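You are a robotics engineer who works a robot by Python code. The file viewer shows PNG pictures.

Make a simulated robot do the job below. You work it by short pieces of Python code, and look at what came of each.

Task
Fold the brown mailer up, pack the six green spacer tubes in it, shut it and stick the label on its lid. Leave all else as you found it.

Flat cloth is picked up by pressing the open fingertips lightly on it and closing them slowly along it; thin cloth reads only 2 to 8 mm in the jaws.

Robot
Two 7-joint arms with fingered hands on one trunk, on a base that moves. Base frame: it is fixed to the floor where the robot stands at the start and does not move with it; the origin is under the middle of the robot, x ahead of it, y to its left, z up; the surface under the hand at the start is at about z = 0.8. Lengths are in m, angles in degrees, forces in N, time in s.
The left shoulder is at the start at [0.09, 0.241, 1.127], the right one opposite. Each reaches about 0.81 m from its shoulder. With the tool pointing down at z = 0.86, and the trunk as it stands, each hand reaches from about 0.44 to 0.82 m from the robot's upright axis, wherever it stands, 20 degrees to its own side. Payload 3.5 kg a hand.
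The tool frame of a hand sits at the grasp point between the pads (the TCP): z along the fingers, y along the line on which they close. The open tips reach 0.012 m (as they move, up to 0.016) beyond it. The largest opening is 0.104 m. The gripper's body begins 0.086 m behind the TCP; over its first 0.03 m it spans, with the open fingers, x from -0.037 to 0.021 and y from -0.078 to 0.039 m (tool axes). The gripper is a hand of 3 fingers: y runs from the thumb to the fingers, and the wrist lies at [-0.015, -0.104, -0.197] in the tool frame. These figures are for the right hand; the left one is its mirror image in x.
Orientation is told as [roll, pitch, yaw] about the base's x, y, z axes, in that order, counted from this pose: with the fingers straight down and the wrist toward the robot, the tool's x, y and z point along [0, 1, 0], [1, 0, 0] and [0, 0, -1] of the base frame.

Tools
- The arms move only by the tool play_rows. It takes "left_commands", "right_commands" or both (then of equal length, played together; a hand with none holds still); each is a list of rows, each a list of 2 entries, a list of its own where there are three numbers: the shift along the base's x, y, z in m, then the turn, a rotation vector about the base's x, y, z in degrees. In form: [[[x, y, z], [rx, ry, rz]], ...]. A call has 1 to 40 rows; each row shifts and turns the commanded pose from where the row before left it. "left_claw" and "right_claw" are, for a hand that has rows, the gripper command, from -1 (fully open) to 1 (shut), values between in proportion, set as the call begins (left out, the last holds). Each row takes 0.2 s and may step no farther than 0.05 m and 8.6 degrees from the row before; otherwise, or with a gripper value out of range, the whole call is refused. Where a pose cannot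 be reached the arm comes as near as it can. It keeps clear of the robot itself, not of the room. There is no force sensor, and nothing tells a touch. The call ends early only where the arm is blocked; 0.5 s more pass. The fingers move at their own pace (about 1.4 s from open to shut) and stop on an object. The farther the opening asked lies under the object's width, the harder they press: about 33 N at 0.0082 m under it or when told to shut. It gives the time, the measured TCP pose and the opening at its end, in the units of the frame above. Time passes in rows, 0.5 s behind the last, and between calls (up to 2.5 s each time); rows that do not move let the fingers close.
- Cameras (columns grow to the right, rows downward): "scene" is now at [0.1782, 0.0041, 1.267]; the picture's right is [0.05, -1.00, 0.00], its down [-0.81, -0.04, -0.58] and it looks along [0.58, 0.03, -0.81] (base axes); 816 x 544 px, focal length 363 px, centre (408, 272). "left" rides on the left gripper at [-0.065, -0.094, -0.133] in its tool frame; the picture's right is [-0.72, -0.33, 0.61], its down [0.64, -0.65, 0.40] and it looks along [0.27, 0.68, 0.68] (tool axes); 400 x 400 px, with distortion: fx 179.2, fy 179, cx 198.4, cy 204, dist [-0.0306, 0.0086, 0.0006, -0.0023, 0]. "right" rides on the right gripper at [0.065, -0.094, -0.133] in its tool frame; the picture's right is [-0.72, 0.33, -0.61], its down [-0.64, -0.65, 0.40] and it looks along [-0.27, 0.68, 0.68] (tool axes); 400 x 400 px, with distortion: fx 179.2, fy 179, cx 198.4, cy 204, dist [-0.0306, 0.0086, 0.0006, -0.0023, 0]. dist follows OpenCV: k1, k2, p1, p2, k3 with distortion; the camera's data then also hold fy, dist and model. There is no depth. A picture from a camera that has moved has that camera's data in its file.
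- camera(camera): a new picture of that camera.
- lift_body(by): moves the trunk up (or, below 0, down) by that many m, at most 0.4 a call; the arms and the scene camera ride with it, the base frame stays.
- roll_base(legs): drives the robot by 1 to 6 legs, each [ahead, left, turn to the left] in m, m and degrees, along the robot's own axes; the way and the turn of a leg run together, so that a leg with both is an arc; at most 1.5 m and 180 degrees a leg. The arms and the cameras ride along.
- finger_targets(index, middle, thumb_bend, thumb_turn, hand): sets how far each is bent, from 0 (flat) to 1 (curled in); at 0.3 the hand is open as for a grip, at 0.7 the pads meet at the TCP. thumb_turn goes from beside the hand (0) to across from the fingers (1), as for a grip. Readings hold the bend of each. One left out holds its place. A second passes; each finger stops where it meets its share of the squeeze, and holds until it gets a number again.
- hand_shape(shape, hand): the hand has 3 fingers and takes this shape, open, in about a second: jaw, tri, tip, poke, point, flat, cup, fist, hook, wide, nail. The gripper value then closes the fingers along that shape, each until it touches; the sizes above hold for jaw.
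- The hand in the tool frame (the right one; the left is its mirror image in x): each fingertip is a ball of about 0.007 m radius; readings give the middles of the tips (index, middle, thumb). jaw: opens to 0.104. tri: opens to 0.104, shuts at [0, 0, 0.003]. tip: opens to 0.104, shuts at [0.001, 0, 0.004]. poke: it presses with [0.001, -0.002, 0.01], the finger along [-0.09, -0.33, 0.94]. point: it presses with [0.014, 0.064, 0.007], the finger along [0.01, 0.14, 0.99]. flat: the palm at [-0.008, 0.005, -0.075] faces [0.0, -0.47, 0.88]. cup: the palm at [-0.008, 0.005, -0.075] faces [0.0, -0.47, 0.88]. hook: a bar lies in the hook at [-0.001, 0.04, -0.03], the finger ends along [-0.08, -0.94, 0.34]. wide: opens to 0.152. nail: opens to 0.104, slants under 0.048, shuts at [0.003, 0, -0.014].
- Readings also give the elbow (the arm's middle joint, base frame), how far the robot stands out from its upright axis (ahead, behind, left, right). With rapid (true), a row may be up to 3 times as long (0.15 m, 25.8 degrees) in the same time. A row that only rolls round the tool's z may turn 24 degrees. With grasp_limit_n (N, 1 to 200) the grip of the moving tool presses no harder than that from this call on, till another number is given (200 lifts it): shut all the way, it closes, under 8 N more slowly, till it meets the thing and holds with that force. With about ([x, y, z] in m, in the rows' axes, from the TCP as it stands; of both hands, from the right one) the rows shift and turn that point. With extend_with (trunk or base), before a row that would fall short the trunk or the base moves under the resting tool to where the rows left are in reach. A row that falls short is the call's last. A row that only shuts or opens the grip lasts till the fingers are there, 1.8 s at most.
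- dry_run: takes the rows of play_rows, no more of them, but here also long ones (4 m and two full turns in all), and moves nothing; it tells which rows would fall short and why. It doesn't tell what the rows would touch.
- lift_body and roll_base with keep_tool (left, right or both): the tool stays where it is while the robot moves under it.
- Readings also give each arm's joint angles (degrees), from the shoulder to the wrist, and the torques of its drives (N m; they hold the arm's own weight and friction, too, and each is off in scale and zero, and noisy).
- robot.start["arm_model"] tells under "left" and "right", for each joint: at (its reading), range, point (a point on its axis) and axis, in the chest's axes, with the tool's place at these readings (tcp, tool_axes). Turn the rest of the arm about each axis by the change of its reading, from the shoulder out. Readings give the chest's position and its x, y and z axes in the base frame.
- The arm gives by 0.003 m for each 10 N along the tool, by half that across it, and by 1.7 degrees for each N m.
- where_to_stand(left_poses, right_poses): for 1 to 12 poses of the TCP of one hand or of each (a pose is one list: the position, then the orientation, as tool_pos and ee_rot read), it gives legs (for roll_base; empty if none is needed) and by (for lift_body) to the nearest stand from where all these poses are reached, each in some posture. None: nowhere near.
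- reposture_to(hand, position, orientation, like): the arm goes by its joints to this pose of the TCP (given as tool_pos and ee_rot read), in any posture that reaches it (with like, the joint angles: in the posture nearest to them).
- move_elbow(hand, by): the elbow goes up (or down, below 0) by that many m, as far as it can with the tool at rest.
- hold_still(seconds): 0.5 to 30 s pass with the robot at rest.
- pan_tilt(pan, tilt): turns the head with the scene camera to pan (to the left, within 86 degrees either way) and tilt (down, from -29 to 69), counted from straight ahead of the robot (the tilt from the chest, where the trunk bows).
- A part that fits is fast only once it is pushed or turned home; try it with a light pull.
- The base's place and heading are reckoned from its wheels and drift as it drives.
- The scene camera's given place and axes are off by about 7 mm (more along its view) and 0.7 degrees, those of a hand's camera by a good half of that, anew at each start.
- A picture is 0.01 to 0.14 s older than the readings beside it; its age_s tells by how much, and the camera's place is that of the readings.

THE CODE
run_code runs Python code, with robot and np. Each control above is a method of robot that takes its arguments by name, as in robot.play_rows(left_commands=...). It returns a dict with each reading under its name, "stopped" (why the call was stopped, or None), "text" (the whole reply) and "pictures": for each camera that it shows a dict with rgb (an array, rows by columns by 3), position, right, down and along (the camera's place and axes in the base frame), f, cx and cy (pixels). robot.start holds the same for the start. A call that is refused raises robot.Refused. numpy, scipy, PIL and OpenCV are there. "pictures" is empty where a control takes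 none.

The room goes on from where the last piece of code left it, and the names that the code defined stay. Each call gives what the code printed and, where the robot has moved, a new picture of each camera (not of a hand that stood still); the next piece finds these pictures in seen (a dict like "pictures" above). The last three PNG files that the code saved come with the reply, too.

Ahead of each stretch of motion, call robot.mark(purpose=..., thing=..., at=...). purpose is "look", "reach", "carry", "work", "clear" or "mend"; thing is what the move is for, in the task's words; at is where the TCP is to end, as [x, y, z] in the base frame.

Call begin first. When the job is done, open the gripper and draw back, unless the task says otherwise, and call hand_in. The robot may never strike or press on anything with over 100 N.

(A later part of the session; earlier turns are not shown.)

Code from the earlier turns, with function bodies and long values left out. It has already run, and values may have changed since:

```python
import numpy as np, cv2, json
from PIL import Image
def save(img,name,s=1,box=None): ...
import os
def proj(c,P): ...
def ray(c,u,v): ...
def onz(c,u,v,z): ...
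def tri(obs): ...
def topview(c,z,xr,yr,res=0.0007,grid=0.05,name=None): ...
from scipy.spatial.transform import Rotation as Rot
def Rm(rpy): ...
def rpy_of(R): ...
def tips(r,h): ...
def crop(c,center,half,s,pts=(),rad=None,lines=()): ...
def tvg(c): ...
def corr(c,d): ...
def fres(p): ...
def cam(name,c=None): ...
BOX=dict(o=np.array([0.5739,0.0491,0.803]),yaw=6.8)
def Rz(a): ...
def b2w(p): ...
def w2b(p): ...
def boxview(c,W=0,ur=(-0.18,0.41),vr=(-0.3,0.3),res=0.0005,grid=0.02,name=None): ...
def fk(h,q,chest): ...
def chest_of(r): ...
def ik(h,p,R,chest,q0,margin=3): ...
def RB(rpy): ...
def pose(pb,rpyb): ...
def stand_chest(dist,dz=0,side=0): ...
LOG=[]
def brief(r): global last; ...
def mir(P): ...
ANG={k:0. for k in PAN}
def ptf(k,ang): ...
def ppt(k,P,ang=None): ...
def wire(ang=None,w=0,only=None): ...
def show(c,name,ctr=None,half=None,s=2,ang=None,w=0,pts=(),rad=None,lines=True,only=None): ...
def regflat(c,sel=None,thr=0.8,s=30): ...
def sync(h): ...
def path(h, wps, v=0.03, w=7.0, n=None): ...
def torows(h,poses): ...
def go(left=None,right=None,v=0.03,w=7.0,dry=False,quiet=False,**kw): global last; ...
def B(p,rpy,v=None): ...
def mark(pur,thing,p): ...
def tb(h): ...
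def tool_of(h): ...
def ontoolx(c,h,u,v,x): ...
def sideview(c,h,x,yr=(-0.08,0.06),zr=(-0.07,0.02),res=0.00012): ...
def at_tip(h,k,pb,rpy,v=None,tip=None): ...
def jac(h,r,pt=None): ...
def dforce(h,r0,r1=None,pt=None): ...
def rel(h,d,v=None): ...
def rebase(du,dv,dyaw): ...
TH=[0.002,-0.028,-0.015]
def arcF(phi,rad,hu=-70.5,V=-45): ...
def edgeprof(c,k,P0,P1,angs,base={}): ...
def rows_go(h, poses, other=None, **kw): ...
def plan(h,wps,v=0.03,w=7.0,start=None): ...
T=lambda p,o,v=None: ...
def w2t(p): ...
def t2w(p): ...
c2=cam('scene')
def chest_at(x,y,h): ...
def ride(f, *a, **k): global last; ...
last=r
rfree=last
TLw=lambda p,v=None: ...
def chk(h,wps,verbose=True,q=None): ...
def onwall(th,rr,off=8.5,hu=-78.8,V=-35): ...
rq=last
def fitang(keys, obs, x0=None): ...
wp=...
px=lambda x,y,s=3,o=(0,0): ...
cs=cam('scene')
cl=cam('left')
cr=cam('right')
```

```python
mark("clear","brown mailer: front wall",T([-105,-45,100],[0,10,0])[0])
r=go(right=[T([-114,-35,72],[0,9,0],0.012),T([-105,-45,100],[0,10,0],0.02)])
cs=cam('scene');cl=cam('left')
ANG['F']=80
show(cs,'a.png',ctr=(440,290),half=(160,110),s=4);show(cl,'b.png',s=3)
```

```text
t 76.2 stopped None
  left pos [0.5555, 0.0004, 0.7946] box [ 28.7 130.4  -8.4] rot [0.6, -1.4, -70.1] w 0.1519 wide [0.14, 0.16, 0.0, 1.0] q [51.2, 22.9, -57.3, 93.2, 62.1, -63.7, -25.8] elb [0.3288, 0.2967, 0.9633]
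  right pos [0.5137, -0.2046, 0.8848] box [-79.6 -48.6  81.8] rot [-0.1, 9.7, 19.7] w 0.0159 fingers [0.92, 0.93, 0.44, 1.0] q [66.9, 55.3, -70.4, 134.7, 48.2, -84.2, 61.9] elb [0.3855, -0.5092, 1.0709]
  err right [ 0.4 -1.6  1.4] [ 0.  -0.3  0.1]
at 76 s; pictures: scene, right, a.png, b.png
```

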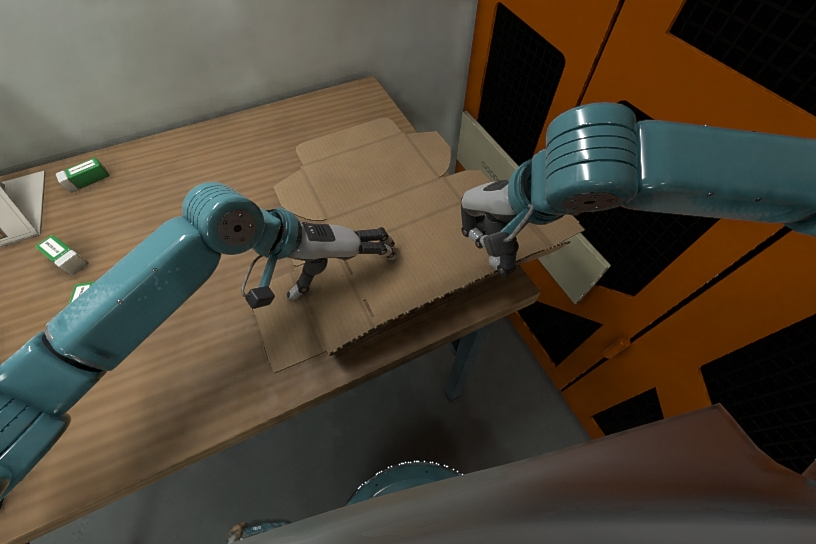

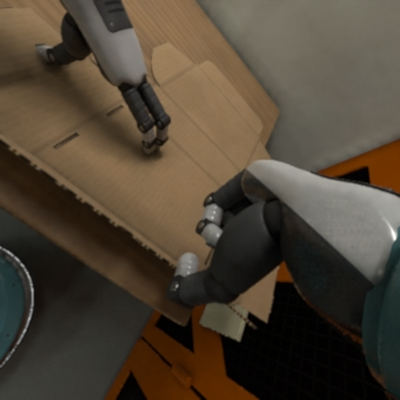

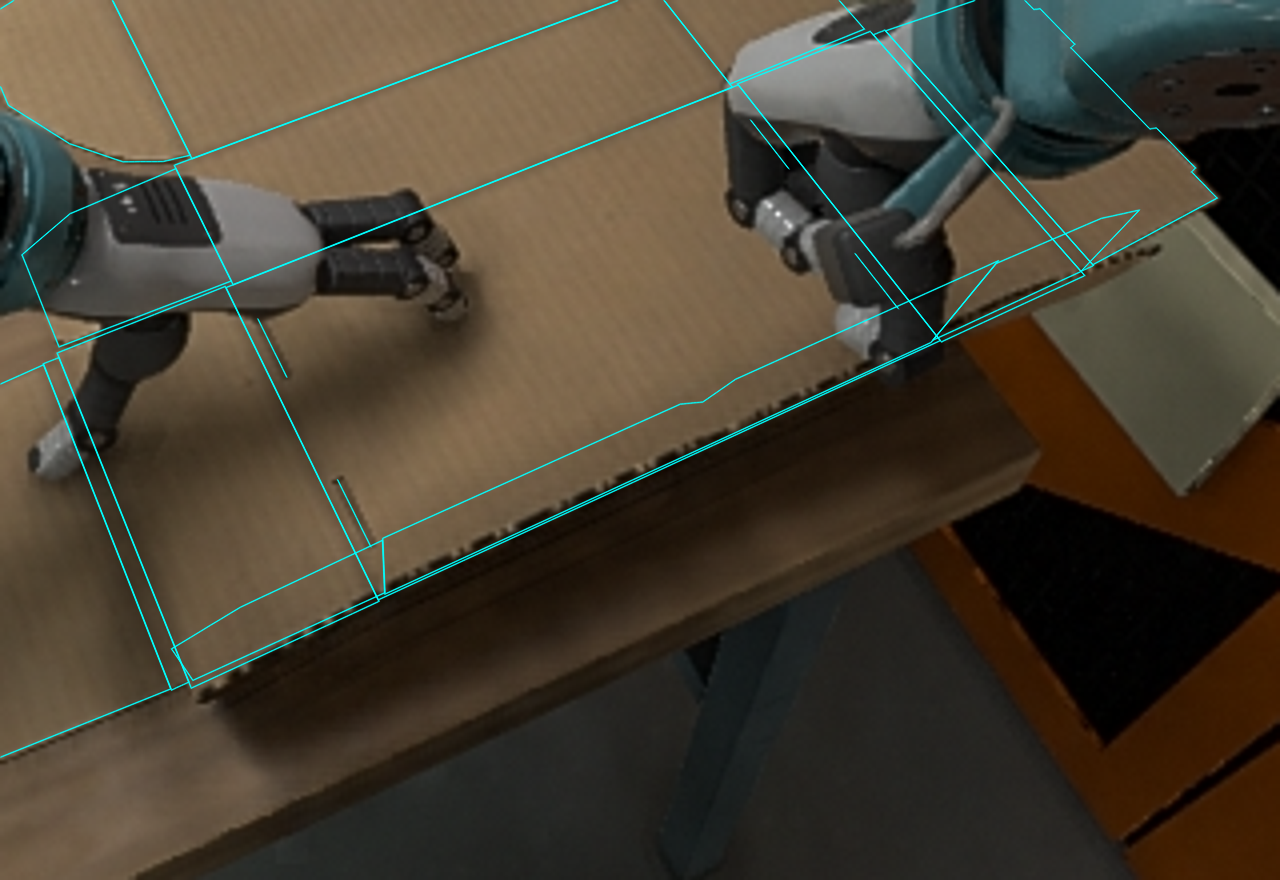

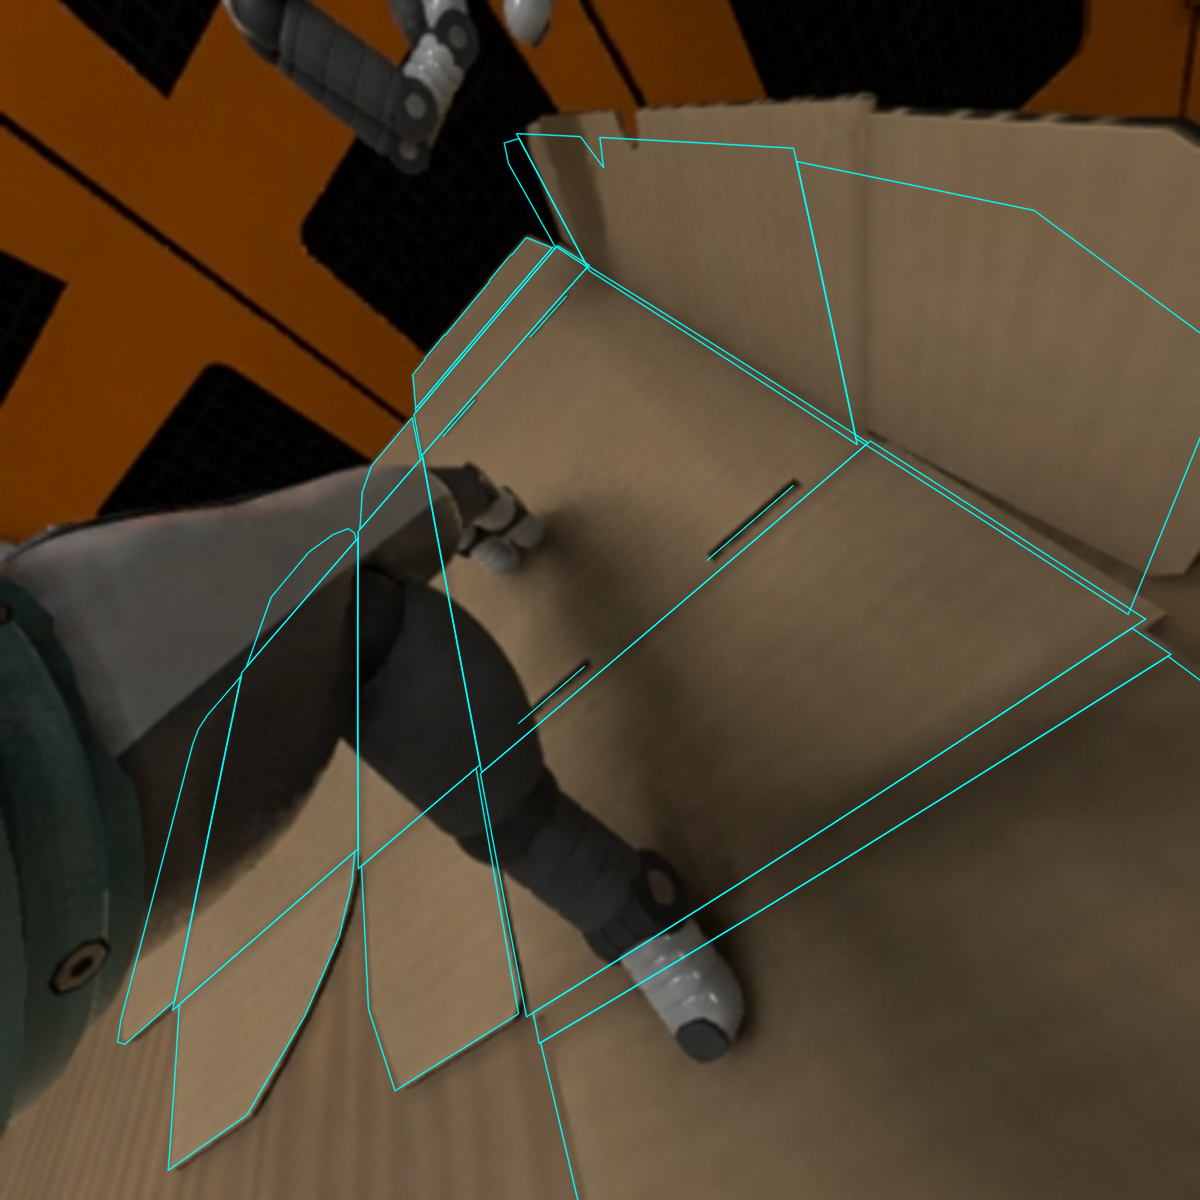

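```python
fs=sorted(f for f in os.listdir('pics') if f.endswith('left.json'))[-8:]
def loadcam(f):
    d=json.load(open('pics/'+f));c={k:(np.array(v) if isinstance(v,list) else v) for k,v in d.items()}
    c['rgb']=np.array(Image.open('pics/'+f.replace('.json','.png')).convert('RGB'));return cam(f.split('_')[1].split('.')[0],c)
print(fs)
cs_=[loadcam(f) for f in fs]
row=[np.array(Image.fromarray(c['rgb']).crop((130,0,330,130)).resize((600,390),Image.BICUBIC)) for c in cs_[-6:]]
Image.fromarray(np.vstack([np.hstack(row[:3]),np.hstack(row[3:])])).save('a.png')
for rr in LOG[-7:]: print(rr['t'],(w2b(tips(rr,'right'))*1000).round(1).tolist(),rr['right_joint torques'])
```

```text
['100_left.json', '101_left.json', '104_left.json', '105_left.json', '108_left.json', '109_left.json', '113_left.json', '114_left.json']
65.2 [[-137.4, -26.5, 20.8], [-126.8, -40.2, 24.7], [-149.7, -28.5, -8.7]] [5.09, 3.08, 2.9, 2.55, -0.79, 0.38, 0.16]
67.6 [[-57.6, -28.8, 82.9], [-48.1, -42.5, 85.3], [-77.9, -29.7, 56.7]] [9.27, 1.54, 4.83, 1.7, -1.78, 0.89, 0.14]
68.8 [[-97.3, -31.0, 79.1], [-87.4, -44.5, 81.5], [-116.6, -32.6, 53.6]] [6.99, 2.13, 3.59, 2.69, -0.67, 0.31, 0.05]
69.9 [[-116.5, -33.9, 56.6], [-106.6, -47.4, 58.9], [-135.9, -35.4, 31.2]] [6.17, 3.12, 3.21, 3.61, -0.47, 0.33, 0.06]
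72.5 [[-19.8, -32.2, 73.9], [-10.3, -45.6, 77.9], [-36.4, -35.4, 45.9]] [7.19, 1.76, 3.68, -1.14, -2.14, 1.33, 0.19]
74.9 [[-98.5, -32.7, 76.5], [-88.5, -46.0, 79.2], [-116.5, -34.9, 50.5]] [6.66, 2.66, 3.49, 3.07, -0.49, 0.41, 0.05]
76.2 [[-85.7, -44.3, 127.1], [-75.6, -57.7, 129.5], [-104.5, -46.5, 101.6]] [7.41, 1.9, 3.82, 2.49, -0.4, 0.23, 0.09]
at 76 s; pictures: a.png
```

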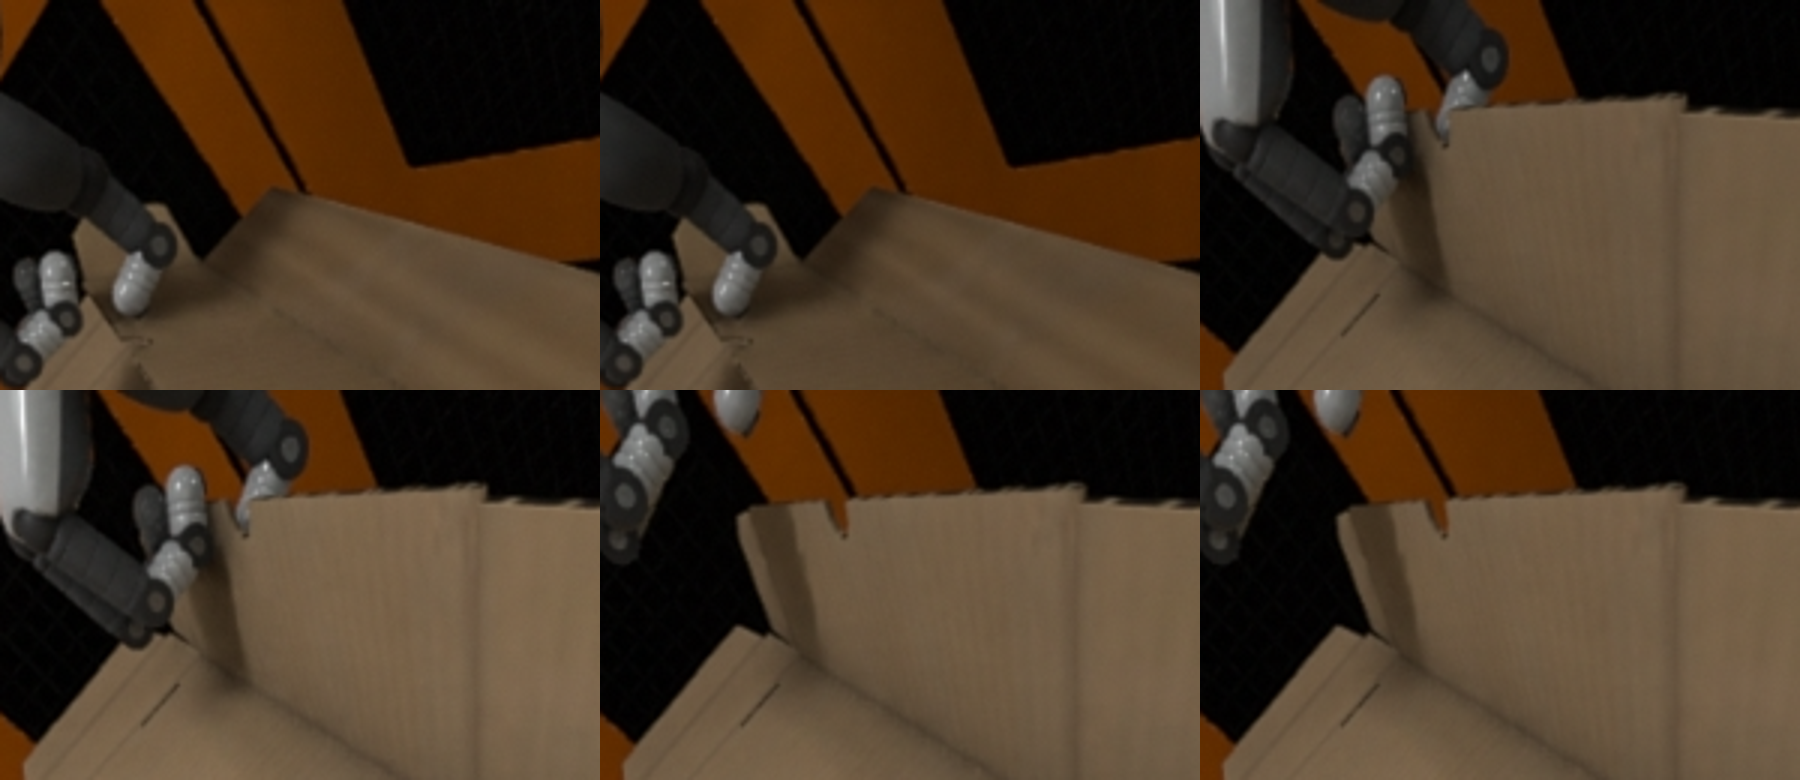

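```python
ANG['F']=68.5;ANG['eFL']=-4.4;ANG['eFR']=-4.4
def jawtips(h,g):
    m=1 if h=='right' else -1;y=g/2000+0.007
    return np.array([[0.006*m,y,0.004],[-0.011*m,y,0.004],[0,-y,0.003]])
claw=lambda g: float(np.clip(1-2*g/104,-1,1))
def earpush(h,wall,sg,th,e,b,r,rpy,g,off=8.5,tipsT=None):
    # pose that puts the finger tips behind an ear bent to e; sg=+1 left ear, -1 right ear
    f=-1 if wall=='F' else 1;t_=np.radians(th);e_=np.radians(e)
    H=np.array([f*78.8,sg*122.3,-1.5]);d=np.array([f*np.cos(t_),0,np.sin(t_)]);n=np.array([-f*np.sin(t_),0,np.cos(t_)]);o=np.array([0,sg,0.])
    a=np.cos(e_)*o+np.sin(e_)*n;t=-np.sin(e_)*o+np.cos(e_)*n
    Tt=(jawtips(h,g)[:2] if tipsT is None else np.array(tipsT))@Rm(rpy).T*1000
    lead=Tt[np.argmax(Tt@t)];mid=Tt.mean(0)
    p=H+b*d+r*a-mid;p=p-t*((p+lead-H)@t+off)
    return B(p,rpy)
E1=[(-18,70,38),(0,70,38),(20,72,38),(40,74,38),(60,74,36),(80,72,32),(100,70,26)]
wp1=[B([-150,-200,100],[0,5,36])]+[earpush('right','F',-1,th,e,47,55,[0,4,y],104) for e,th,y in E1]
E2=[(115,70,20,88),(130,70,14,70)];E3=[(145,72,8,48),(160,76,3,28),(176,80,0,8)]
wp2=[earpush('right','F',-1,th,e,47,52,[0,2,y],g) for e,th,y,g in E2+E3]
chk('right',wp1+wp2)
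```

```text
[-150. -200.  100.] [ 70.  95. -75. 126.  96. -47. -22.] 0.0 elbT [-0.33 -0.2   0.37] wrT [-0.07 -0.13  0.31]
   [-172. -204.   40.] [ 64.  95. -83. 124.  94. -35. -31.] 0.0 elbT [-0.34 -0.2   0.37] wrT [-0.09 -0.14  0.25]
   [-155. -211.   46.] [ 65.  93. -81. 121.  96. -38. -32.] 0.0 elbT [-0.33 -0.2   0.36] wrT [-0.08 -0.15  0.25]
   [-133. -212.   54.] [ 67.  89. -79. 118.  96. -41. -30.] 0.0 elbT [-0.31 -0.2   0.35] wrT [-0.05 -0.15  0.26]
   [-112. -204.   60.] [ 69.  86. -78. 116.  94. -44. -27.] 0.0 elbT [-0.29 -0.21  0.35] wrT [-0.03 -0.14  0.27]
   [-101. -193.   63.] [ 70.  83. -78. 117.  90. -45. -20.] 0.0 elbT [-0.28 -0.21  0.34] wrT [-0.02 -0.13  0.27]
   [ -95. -175.   67.] [ 70.  82. -78. 121.  82. -45.  -8.] 0.0 elbT [-0.28 -0.2   0.34] wrT [-0.02 -0.1   0.27]
   [ -95. -153.   70.] [ 70.  81. -77. 126.  71. -47.  10.] 0.0 elbT [-0.27 -0.2   0.33] wrT [-0.03 -0.07  0.28]
   [ -92. -131.   67.] [ 67.  79. -77. 131.  58. -47.  26.] 0.0 elbT [-0.26 -0.2   0.33] wrT [-0.04 -0.05  0.27]
   [ -89. -109.   65.] [ 66.  75. -77. 134.  49. -54.  41.] 0.0 elbT [-0.25 -0.2   0.31] wrT [-0.04 -0.02  0.27]
   [-85. -90.  61.] [ 65.  70. -76. 136.  41. -62.  53.] 0.0 elbT [-0.23 -0.19  0.3 ] wrT [-0.04  0.01  0.26]
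   [-83. -76.  56.] [ 63.  66. -76. 137.  36. -68.  61.] 0.0 elbT [-0.21 -0.19  0.28] wrT [-0.04  0.04  0.26]
   [-85. -69.  51.] [ 62.  64. -77. 138.  33. -72.  65.] 0.0 elbT [-0.2  -0.18  0.28] wrT [-0.05  0.05  0.26]
at 76 s; pictures: none, as the robot has not moved
```

```python
mark("reach","brown mailer: right front ear",wp1[1][0])
r=robot.hand_shape(shape='jaw',hand='right');last=r
r=go(right=[B([-105,-110,105],[0,7,15]),B([-172,-200,98],[0,4,36]),B([-176,-204,65],[0,4,38],0.02),wp1[1]+(0.02,)],quiet=True)
mark("work","brown mailer: fold the right front ear in",wp2[-1][0])
r=go(right=wp1[2:],v=0.016)
print(tb('right'))
cs=cam('scene');cl=cam('left');ANG['eFR']=100;ANG['F']=70
show(cl,'a.png',ctr=(200,70),half=(90,70),s=6,pts=tips(last,'right'),rad=0.007);show(cam('right'),'b.png',s=3)
```

```text
t 82.5 stopped None
  left pos [0.5556, 0.0005, 0.7944] box [ 28.8 130.5  -8.6] rot [0.6, -1.2, -70.0] w 0.152 wide [0.14, 0.16, 0.0, 1.0] q [51.2, 22.7, -57.4, 92.8, 62.1, -63.7, -26.0] elb [0.3279, 0.2928, 0.9645]
  right pos [0.5351, -0.3066, 0.8737] box [ -93.8 -151.9   70.7] rot [-0.2, 4.0, 45.9] w 0.0971 jaw [0.3, 0.3, 0.35, 0.97] q [64.4, 80.1, -72.0, 125.8, 70.6, -47.7, 9.2] elb [0.2951, -0.5827, 1.1324]
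  err right [1.2 0.7 0.4] [-0.1 -0.1  0.3]
[[ -44.6 -121.2   63.6]
 [ -36.4 -136.4   62.1]
 [-146.6 -177.7   73.6]]
at 83 s; pictures: scene, right, a.png, b.png
```

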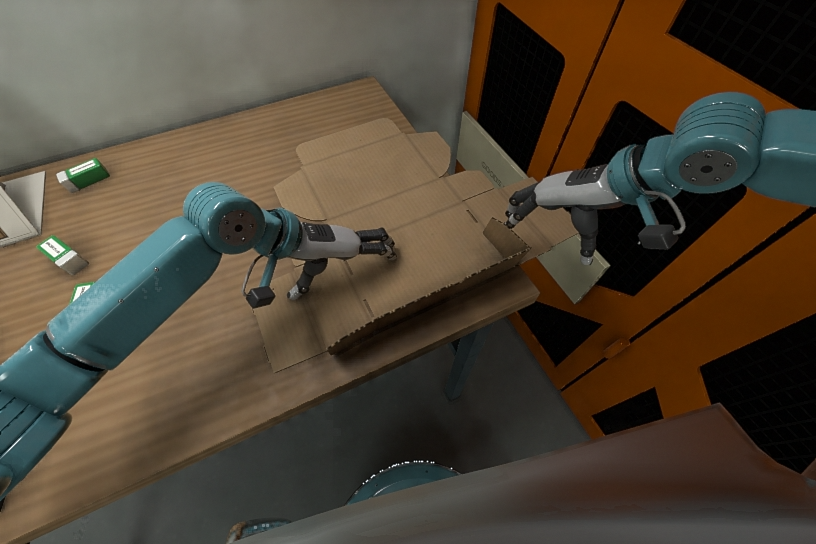

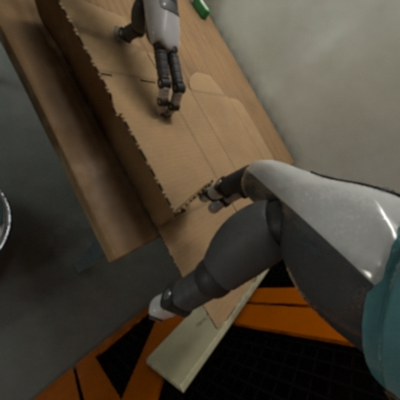

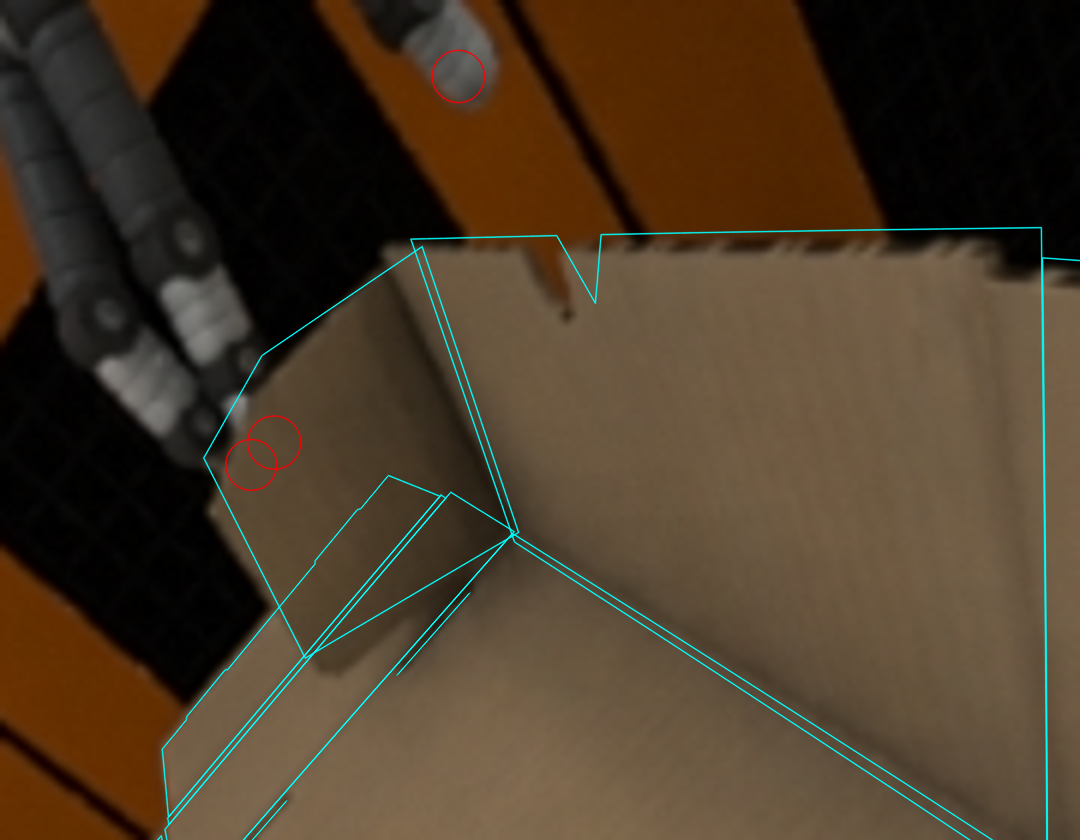

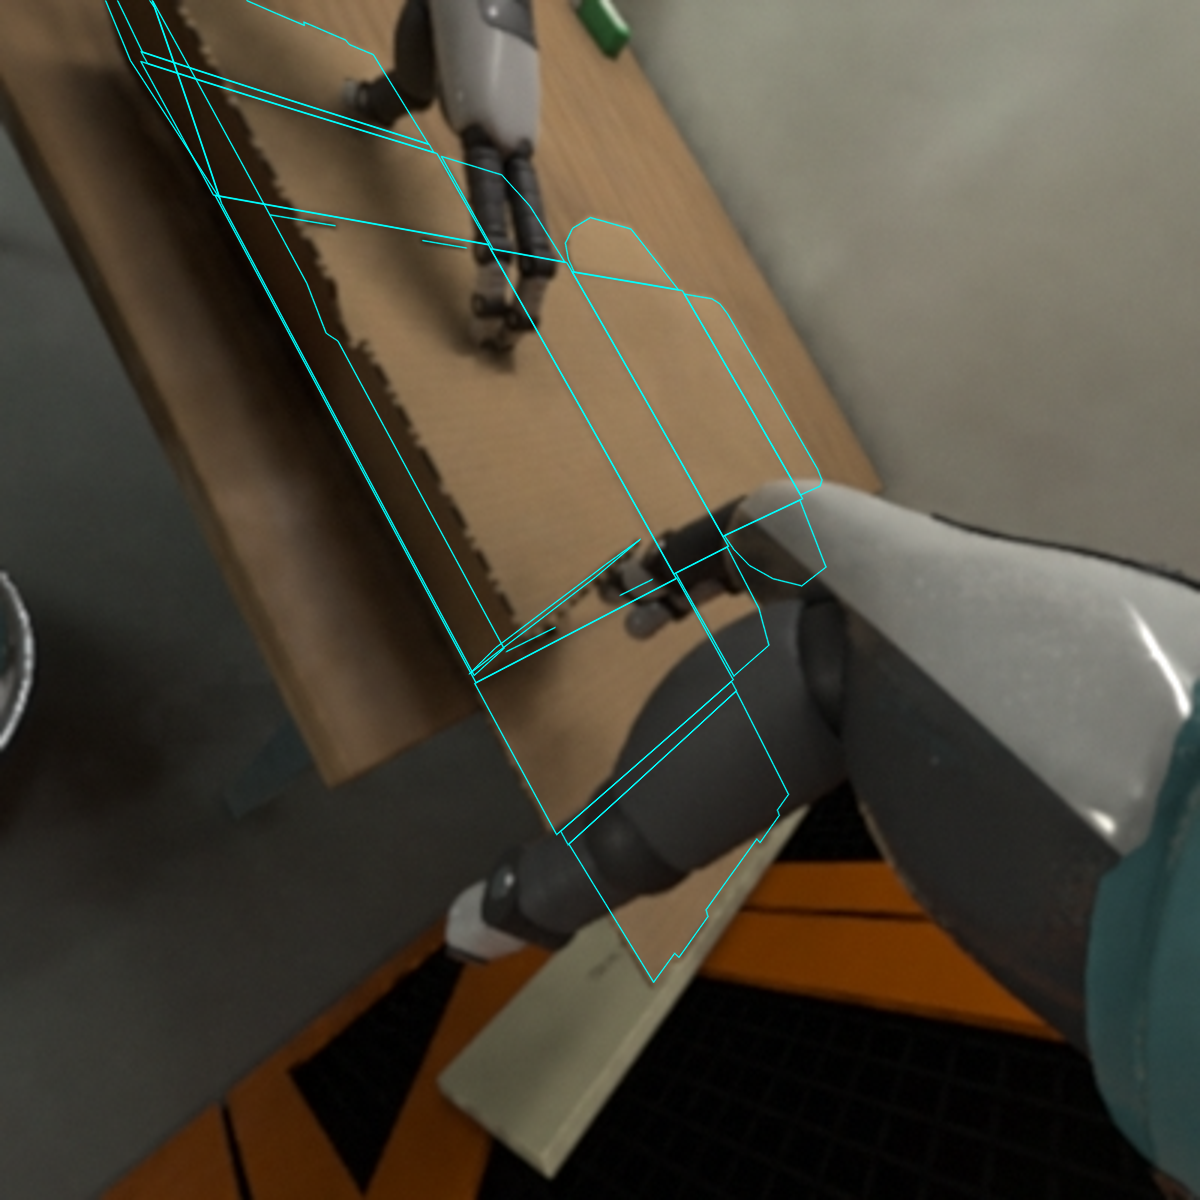

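```python
ep=lambda e,th,y,g,b=41,r=52: earpush('right','F',-1,th,e,b,r,[0,2,y],g)
r=go(right=[ep(115,73,20,86),ep(130,72,14,68)],v=0.012,right_claw=claw(68),quiet=True)
r=go(right=[ep(143,73,8,50),ep(156,76,3,32)],v=0.010,right_claw=claw(32),quiet=True)
r=go(right=[ep(177,82,0,6)],v=0.005,right_claw=claw(4));print(tb('right'))
cl=cam('left');ANG['eFR']=175;ANG['F']=82
show(cl,'a.png',ctr=(200,70),half=(90,70),s=6,pts=tips(last,'right'),rad=0.007);show(cam('right'),'b.png',s=3)
```

```text
t 89.3 stopped None
  left pos [0.5553, 0.0005, 0.7944] box [ 28.5 130.6  -8.6] rot [0.6, -1.2, -70.0] w 0.152 wide [0.14, 0.16, 0.0, 1.0] q [51.3, 23.0, -57.2, 93.5, 62.0, -64.0, -25.6] elb [0.3286, 0.2955, 0.962]
  right pos [0.523, -0.2299, 0.8538] box [-79.4 -75.6  50.8] rot [-0.6, 1.4, 19.1] w 0.0125 jaw [0.69, 0.7, 0.65, 1.0] q [59.4, 63.3, -73.4, 136.9, 32.4, -72.2, 63.9] elb [0.3503, -0.5416, 1.0705]
  err right [ 3.4 -7.2  5.7] [-0.4 -0.8 -0.5]
[[-70.  -66.4  48.4]
 [-70.9 -86.   49. ]
 [-88.3 -76.5  50.7]]
at 89 s; pictures: scene, right, a.png, b.png
```

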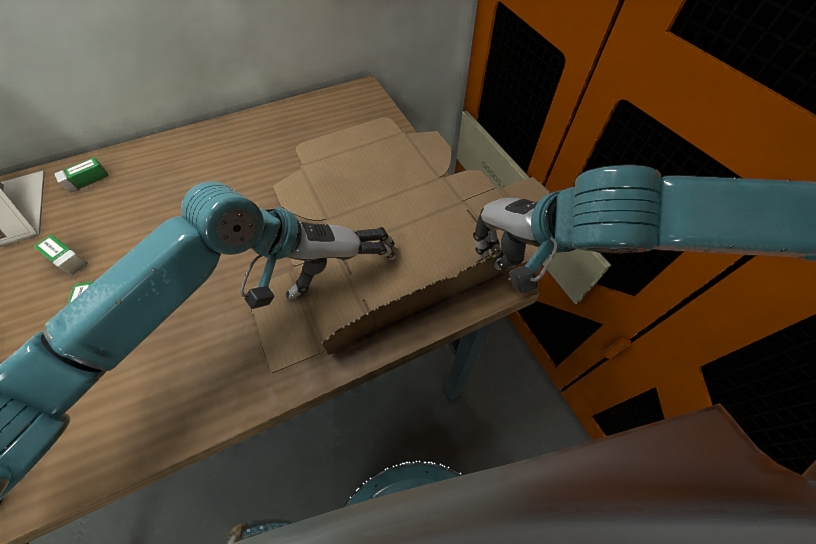

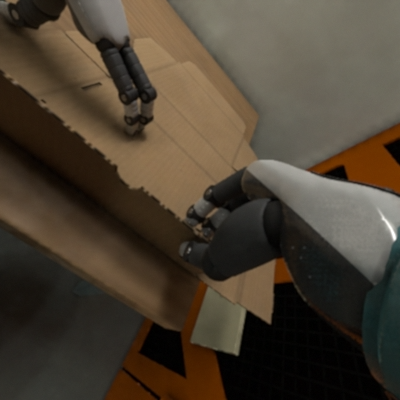

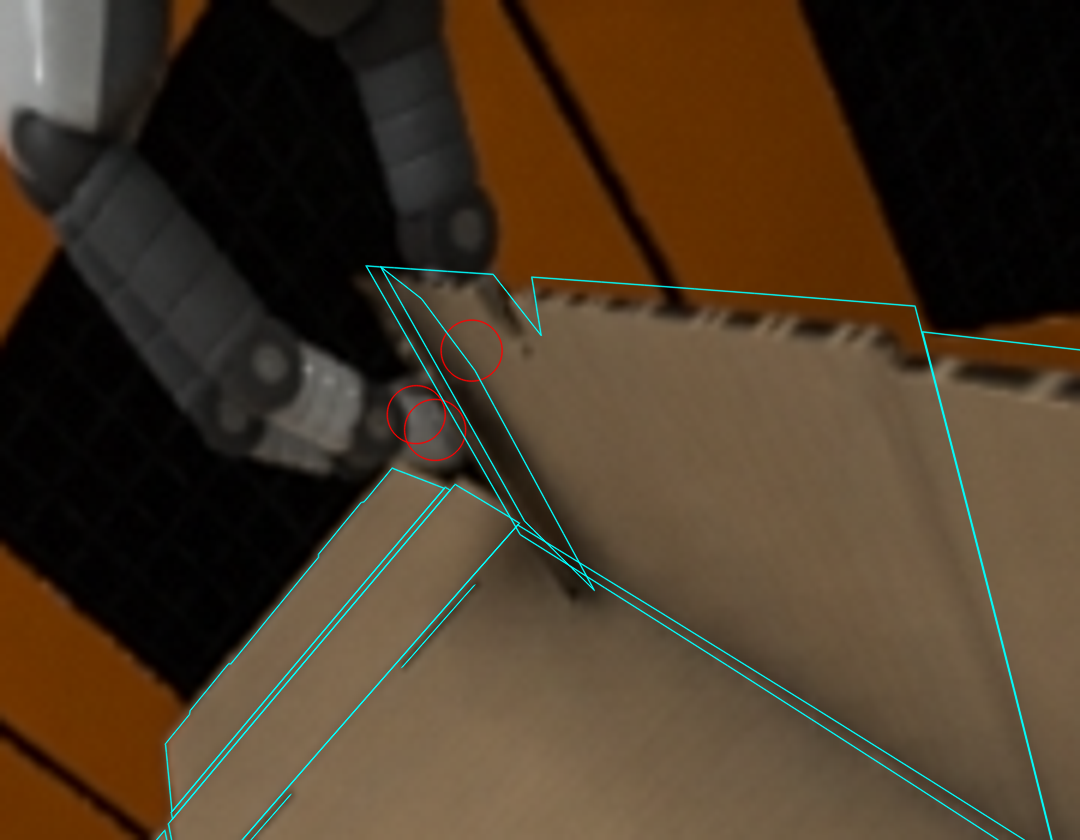

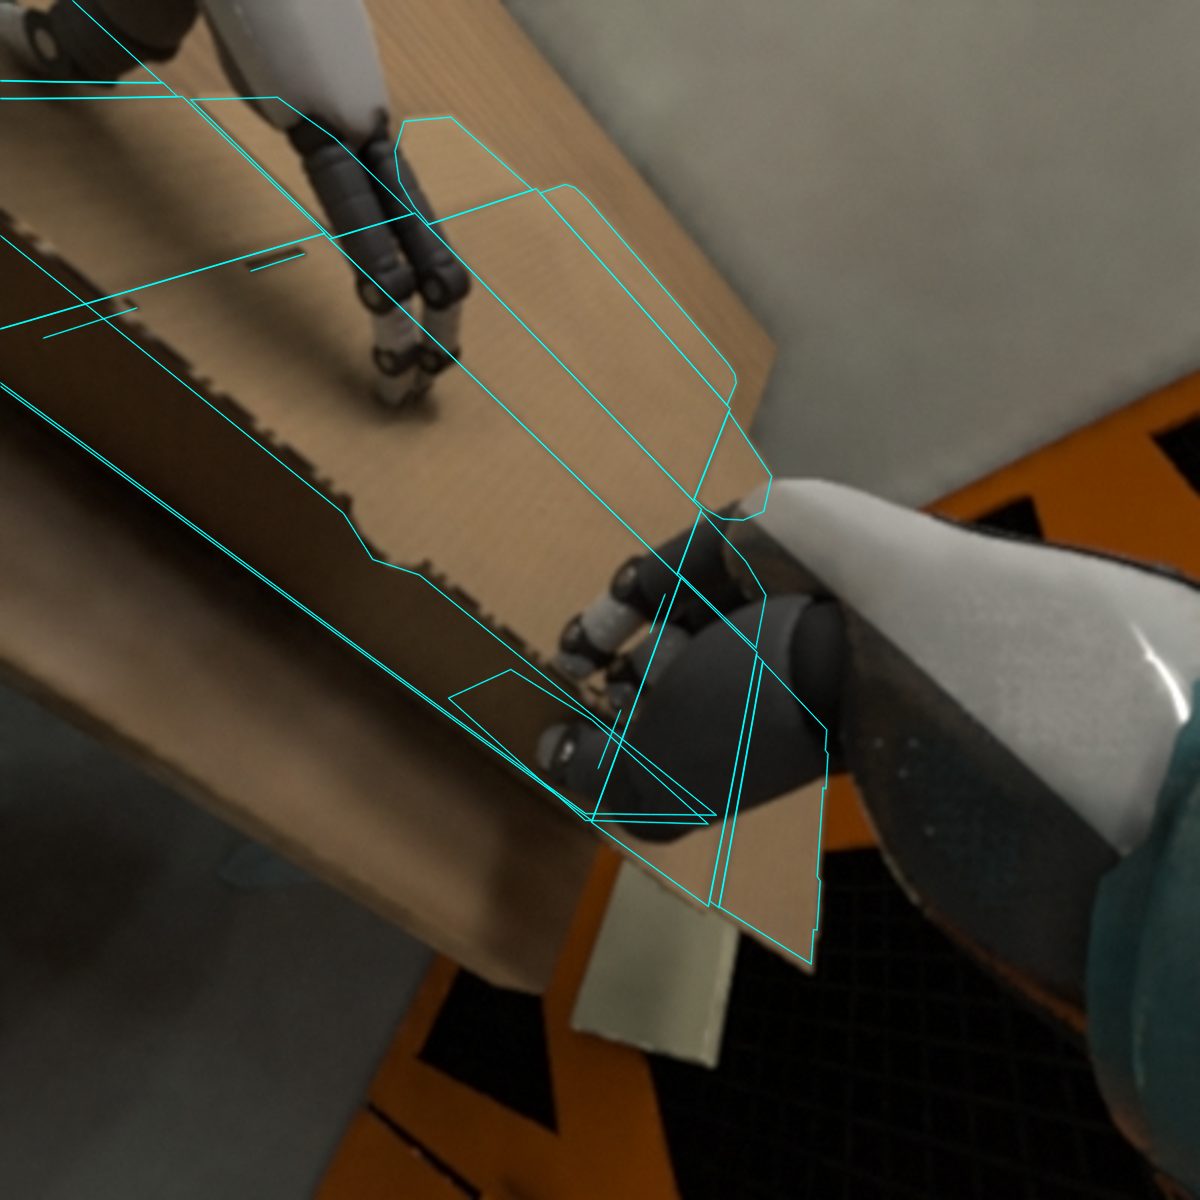

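```python
mark("clear","brown mailer: right front ear",b2w([-0.05,-0.12,0.115]))
r=go(right=[B([-80,-78,52],[0,2,3],0.005),B([-70,-95,80],[0,2,12],0.015),B([-50,-120,115],[0,2,25],0.02)],right_claw=claw(70))
cs=cam('scene');cl=cam('left');ANG['eFR']=85;ANG['F']=70
show(cs,'a.png',ctr=(460,270),half=(140,100),s=5);show(cl,'b.png',ctr=(200,70),half=(90,70),s=6)
```

```text
t 91.4 stopped None
  left pos [0.5554, 0.0005, 0.7948] box [ 28.6 130.5  -8.2] rot [0.6, -1.4, -70.4] w 0.1517 wide [0.14, 0.16, 0.0, 1.0] q [51.4, 22.9, -57.2, 93.4, 62.4, -64.0, -26.0] elb [0.3286, 0.2955, 0.962]
  right pos [0.5649, -0.2606, 0.919] box [ -50.2 -118.6  116. ] rot [-0.1, 1.9, 44.7] w 0.0693 jaw [0.43, 0.43, 0.43, 0.99] q [71.6, 71.2, -68.0, 124.6, 71.2, -57.4, 16.3] elb [0.3373, -0.5621, 1.1172]
  err right [-0.2  1.4  1. ] [-0.  -0.1  0.1]
at 91 s; pictures: scene, right, a.png, b.png
```

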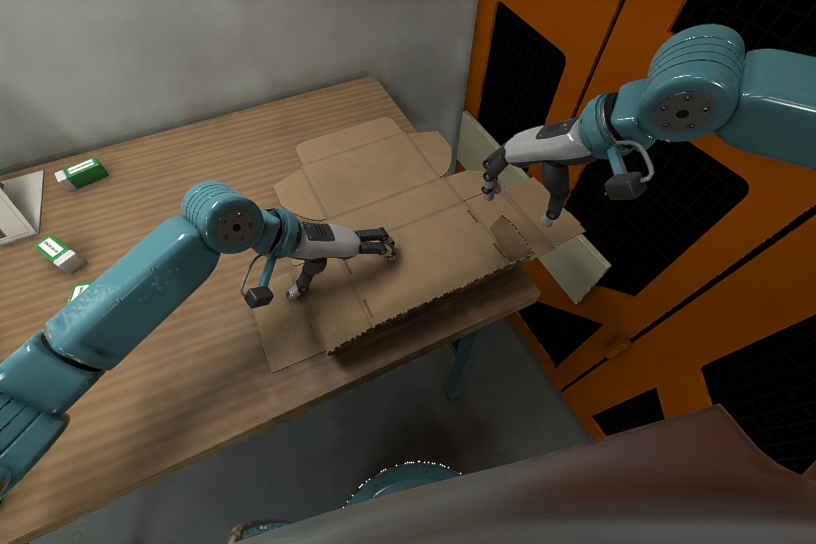

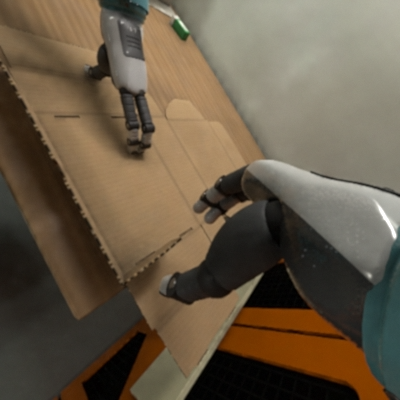

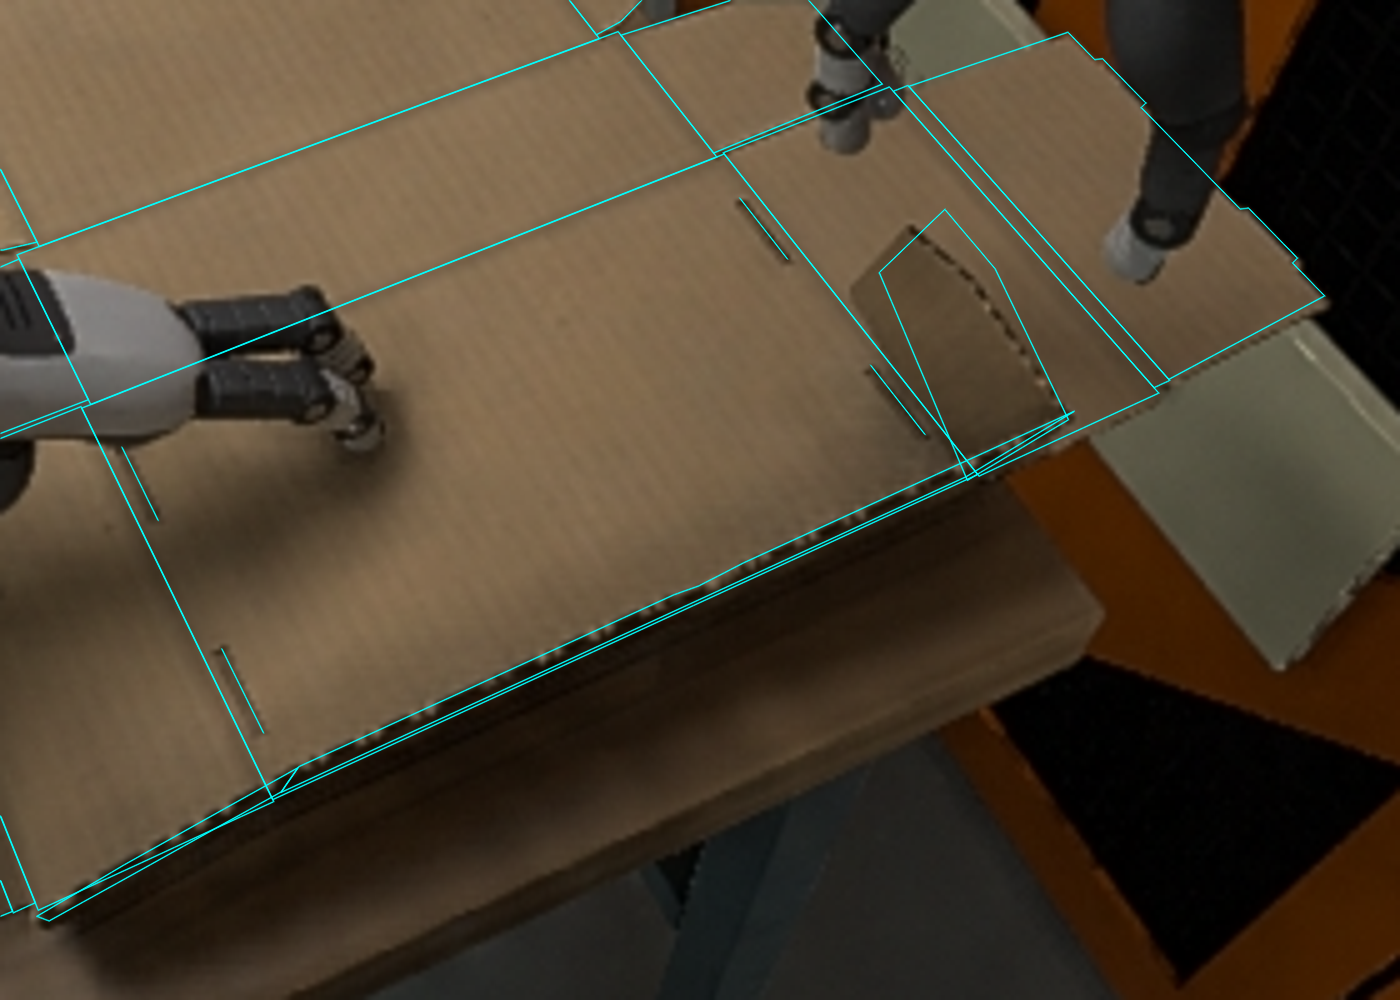

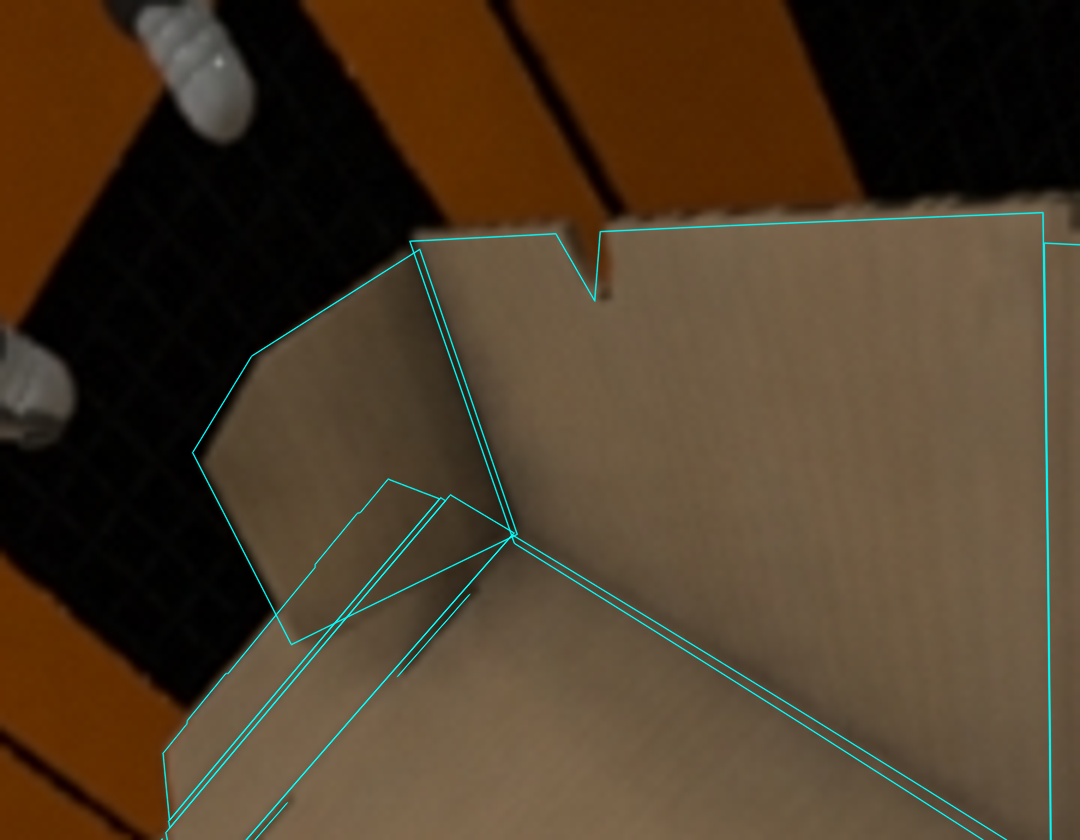

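```python
ANG['eFR']=92;ANG['F']=68.5
sc=[f for f in sorted(os.listdir('pics')) if f.endswith('scene.json')]
cands={f:loadcam(f) for f in sc}
cOld=[c for f,c in cands.items() if abs(c['position'][1]-0.012)<0.02 and abs(np.degrees(np.arctan2(c['along'][1],c['along'][0]))-7)<3][-1]
for n,o in dict(win2=[(cs,623,100),(cOld,790,152),(c2,245,42)],win1=[(cs,498,2),(cOld,653,23),(c2,40,20)],win1b=[(cs,565,54),(cOld,724,97),(c2,153,35)]).items():
    p,e=tri(o);print(n,w2t(p).round(3),e)
def Rv(a): return Rot.from_euler('y',a,degrees=True).as_matrix()
def Ru(a): return Rot.from_euler('x',a,degrees=True).as_matrix()
def PT(pb,Rb,tip=(0,0,0),v=None):
    R=Rz(BOX['yaw'])@Rb;x=(b2w(np.array(pb,float)/1000)-R@np.array(tip),R);return x if v is None else x+(v,)
def onear(e,rr,off,U=112):
    a=np.radians(e);return [U,-122.3-rr*np.cos(a)-off*np.sin(a),-1.5+rr*np.sin(a)-off*np.cos(a)]
Ra=Rv(-12)@Rm([0,0,60])
wa=[PT([108,-213,25],Ra,TH),PT([108,-211,-13],Ra,TH),PT([112,-187,-13],Ra,TH)]+[PT(onear(e,64 if e<40 else 62,8.5+1.5*np.clip((e-90)/40,0,1)),Ra,TH) for e in(20,50,90,130,168)]
chk('right',wa)
Rb_=Rm([0,0,42])
wb=[PT([-15,-292,25],Rb_,TH),PT([-15,-290,-16],Rb_,TH),PT([0,-268,-14],Rb_,TH),PT([0,-235,75],Rb_,TH),PT([0,-130,120],Rb_,TH)]
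chk('right',wb)
```

```text
win2 [ 0.209 -0.281  0.123] [array([-0.6, -0.1]), array([ 0., -0.]), array([ 0.5, -0.2])]
win1 [ 0.607 -0.287  0.128] [array([ 0.8, -0.2]), array([-0.3,  0.8]), array([-1.5, -0.1])]
win1b [ 0.298 -0.196  0.174] [array([-4.7,  1.9]), array([ 3.2, -3.7]), array([ 4.3, -0. ])]
   [ 127. -190.   14.] [ 67.  34. -51.  48.  98. -63. -82.] 0.0 elbT [-0.08 -0.1   0.24] wrT [ 0.19 -0.15  0.2 ]
   [ 127. -188.  -24.] [ 65.  30. -51.  40.  99. -61. -89.] 0.0 elbT [-0.07 -0.08  0.23] wrT [ 0.19 -0.15  0.16]
   [ 131. -164.  -24.] [ 64.  30. -52.  45.  98. -59. -84.] 0.0 elbT [-0.08 -0.08  0.22] wrT [ 0.19 -0.13  0.16]
   [ 131. -162.    1.] [ 65.  33. -52.  51.  97. -60. -79.] 0.0 elbT [-0.08 -0.09  0.23] wrT [ 0.19 -0.12  0.19]
   [ 131. -145.   29.] [ 66.  35. -53.  59.  95. -60. -71.] 0.0 elbT [-0.09 -0.1   0.24] wrT [ 0.19 -0.11  0.22]
   [ 131. -108.   49.] [ 67.  35. -55.  68.  91. -59. -61.] 0.0 elbT [-0.09 -0.1   0.24] wrT [ 0.19 -0.07  0.24]
   [131. -67.  41.] [ 66.  33. -57.  72.  86. -56. -54.] 0.0 elbT [-0.08 -0.09  0.23] wrT [ 0.19 -0.03  0.23]
   [131. -40.  10.] [ 63.  30. -59.  71.  83. -52. -53.] 0.0 elbT [-0.08 -0.08  0.22] wrT [ 0.19 -0.    0.2 ]
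   [   7. -275.   10.] [ 57.  59. -54.  71. 103. -59. -59.] 0.0 elbT [-0.19 -0.17  0.26] wrT [ 0.08 -0.22  0.21]
   [   7. -273.  -31.] [ 54.  55. -55.  66. 103. -56. -64.] 0.0 elbT [-0.18 -0.16  0.24] wrT [ 0.08 -0.22  0.17]
   [  22. -251.  -29.] [ 56.  53. -56.  67. 100. -55. -59.] 0.0 elbT [-0.17 -0.16  0.24] wrT [ 0.1  -0.2   0.17]
   [  22. -218.   60.] [ 62.  59. -56.  84.  96. -60. -42.] 0.0 elbT [-0.18 -0.18  0.27] wrT [ 0.1  -0.16  0.26]
   [  22. -113.  105.] [ 66.  56. -57. 102.  83. -62. -16.] 0.0 elbT [-0.16 -0.17  0.28] wrT [ 0.09 -0.06  0.31]
at 91 s; pictures: none, as the robot has not moved
```

```python
print(regflat(cs,thr=0.7))
mark("reach","brown mailer: right back ear",wa[2][0])
r=robot.hand_shape(shape='nail',hand='right');last=r
r=go(right=[PT([40,-190,110],Rv(-5)@Rm([0,0,45]),TH),PT([108,-214,40],Ra,TH)],right_claw=0.25,quiet=True)
r=robot.finger_targets(index=0.92,hand='right');last=r;print(r['right_fingertips'])
r=go(right=[wa[1]+(0.016,),wa[2]+(0.012,)])
print(tb('right'))
show(cam('right'),'a.png',s=3,pts=tips(last,'right'),rad=0.007)
```

```text
{'n': 7, 'du': np.float64(-0.7), 'dv': np.float64(0.9), 'yaw': np.float64(-0.31), 'scale': np.float64(0.9983)}
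[[0.0049, -0.0112, -0.0399], [-0.0086, -0.0034, -0.0462], [0.0002, -0.0267, -0.0155]]
t 97.4 stopped None
  left pos [0.5555, 0.0002, 0.7947] box [ 28.6 130.2  -8.3] rot [0.6, -1.3, -70.4] w 0.1518 wide [0.14, 0.16, 0.0, 1.0] q [51.3, 22.9, -57.3, 93.2, 62.4, -63.9, -26.1] elb [0.3271, 0.2943, 0.9634]
  right pos [0.7512, -0.2442, 0.7816] box [ 130.7 -165.8  -21.4] rot [-10.5, -5.9, 80.2] w 0.0165 fingers [0.92, 0.93, 0.43, 1.0] q [66.7, 31.5, -59.8, 44.4, 104.4, -56.4, -85.1] elb [0.4422, -0.4063, 1.0332]
  err right [ 0.2 -2.   3. ] [-0.1 -0.1 -0. ]
[[ 109.1 -177.1   19.1]
 [ 126.7 -172.9   25. ]
 [ 113.5 -189.3   -9.6]]
at 97 s; pictures: scene, right, a.png
```

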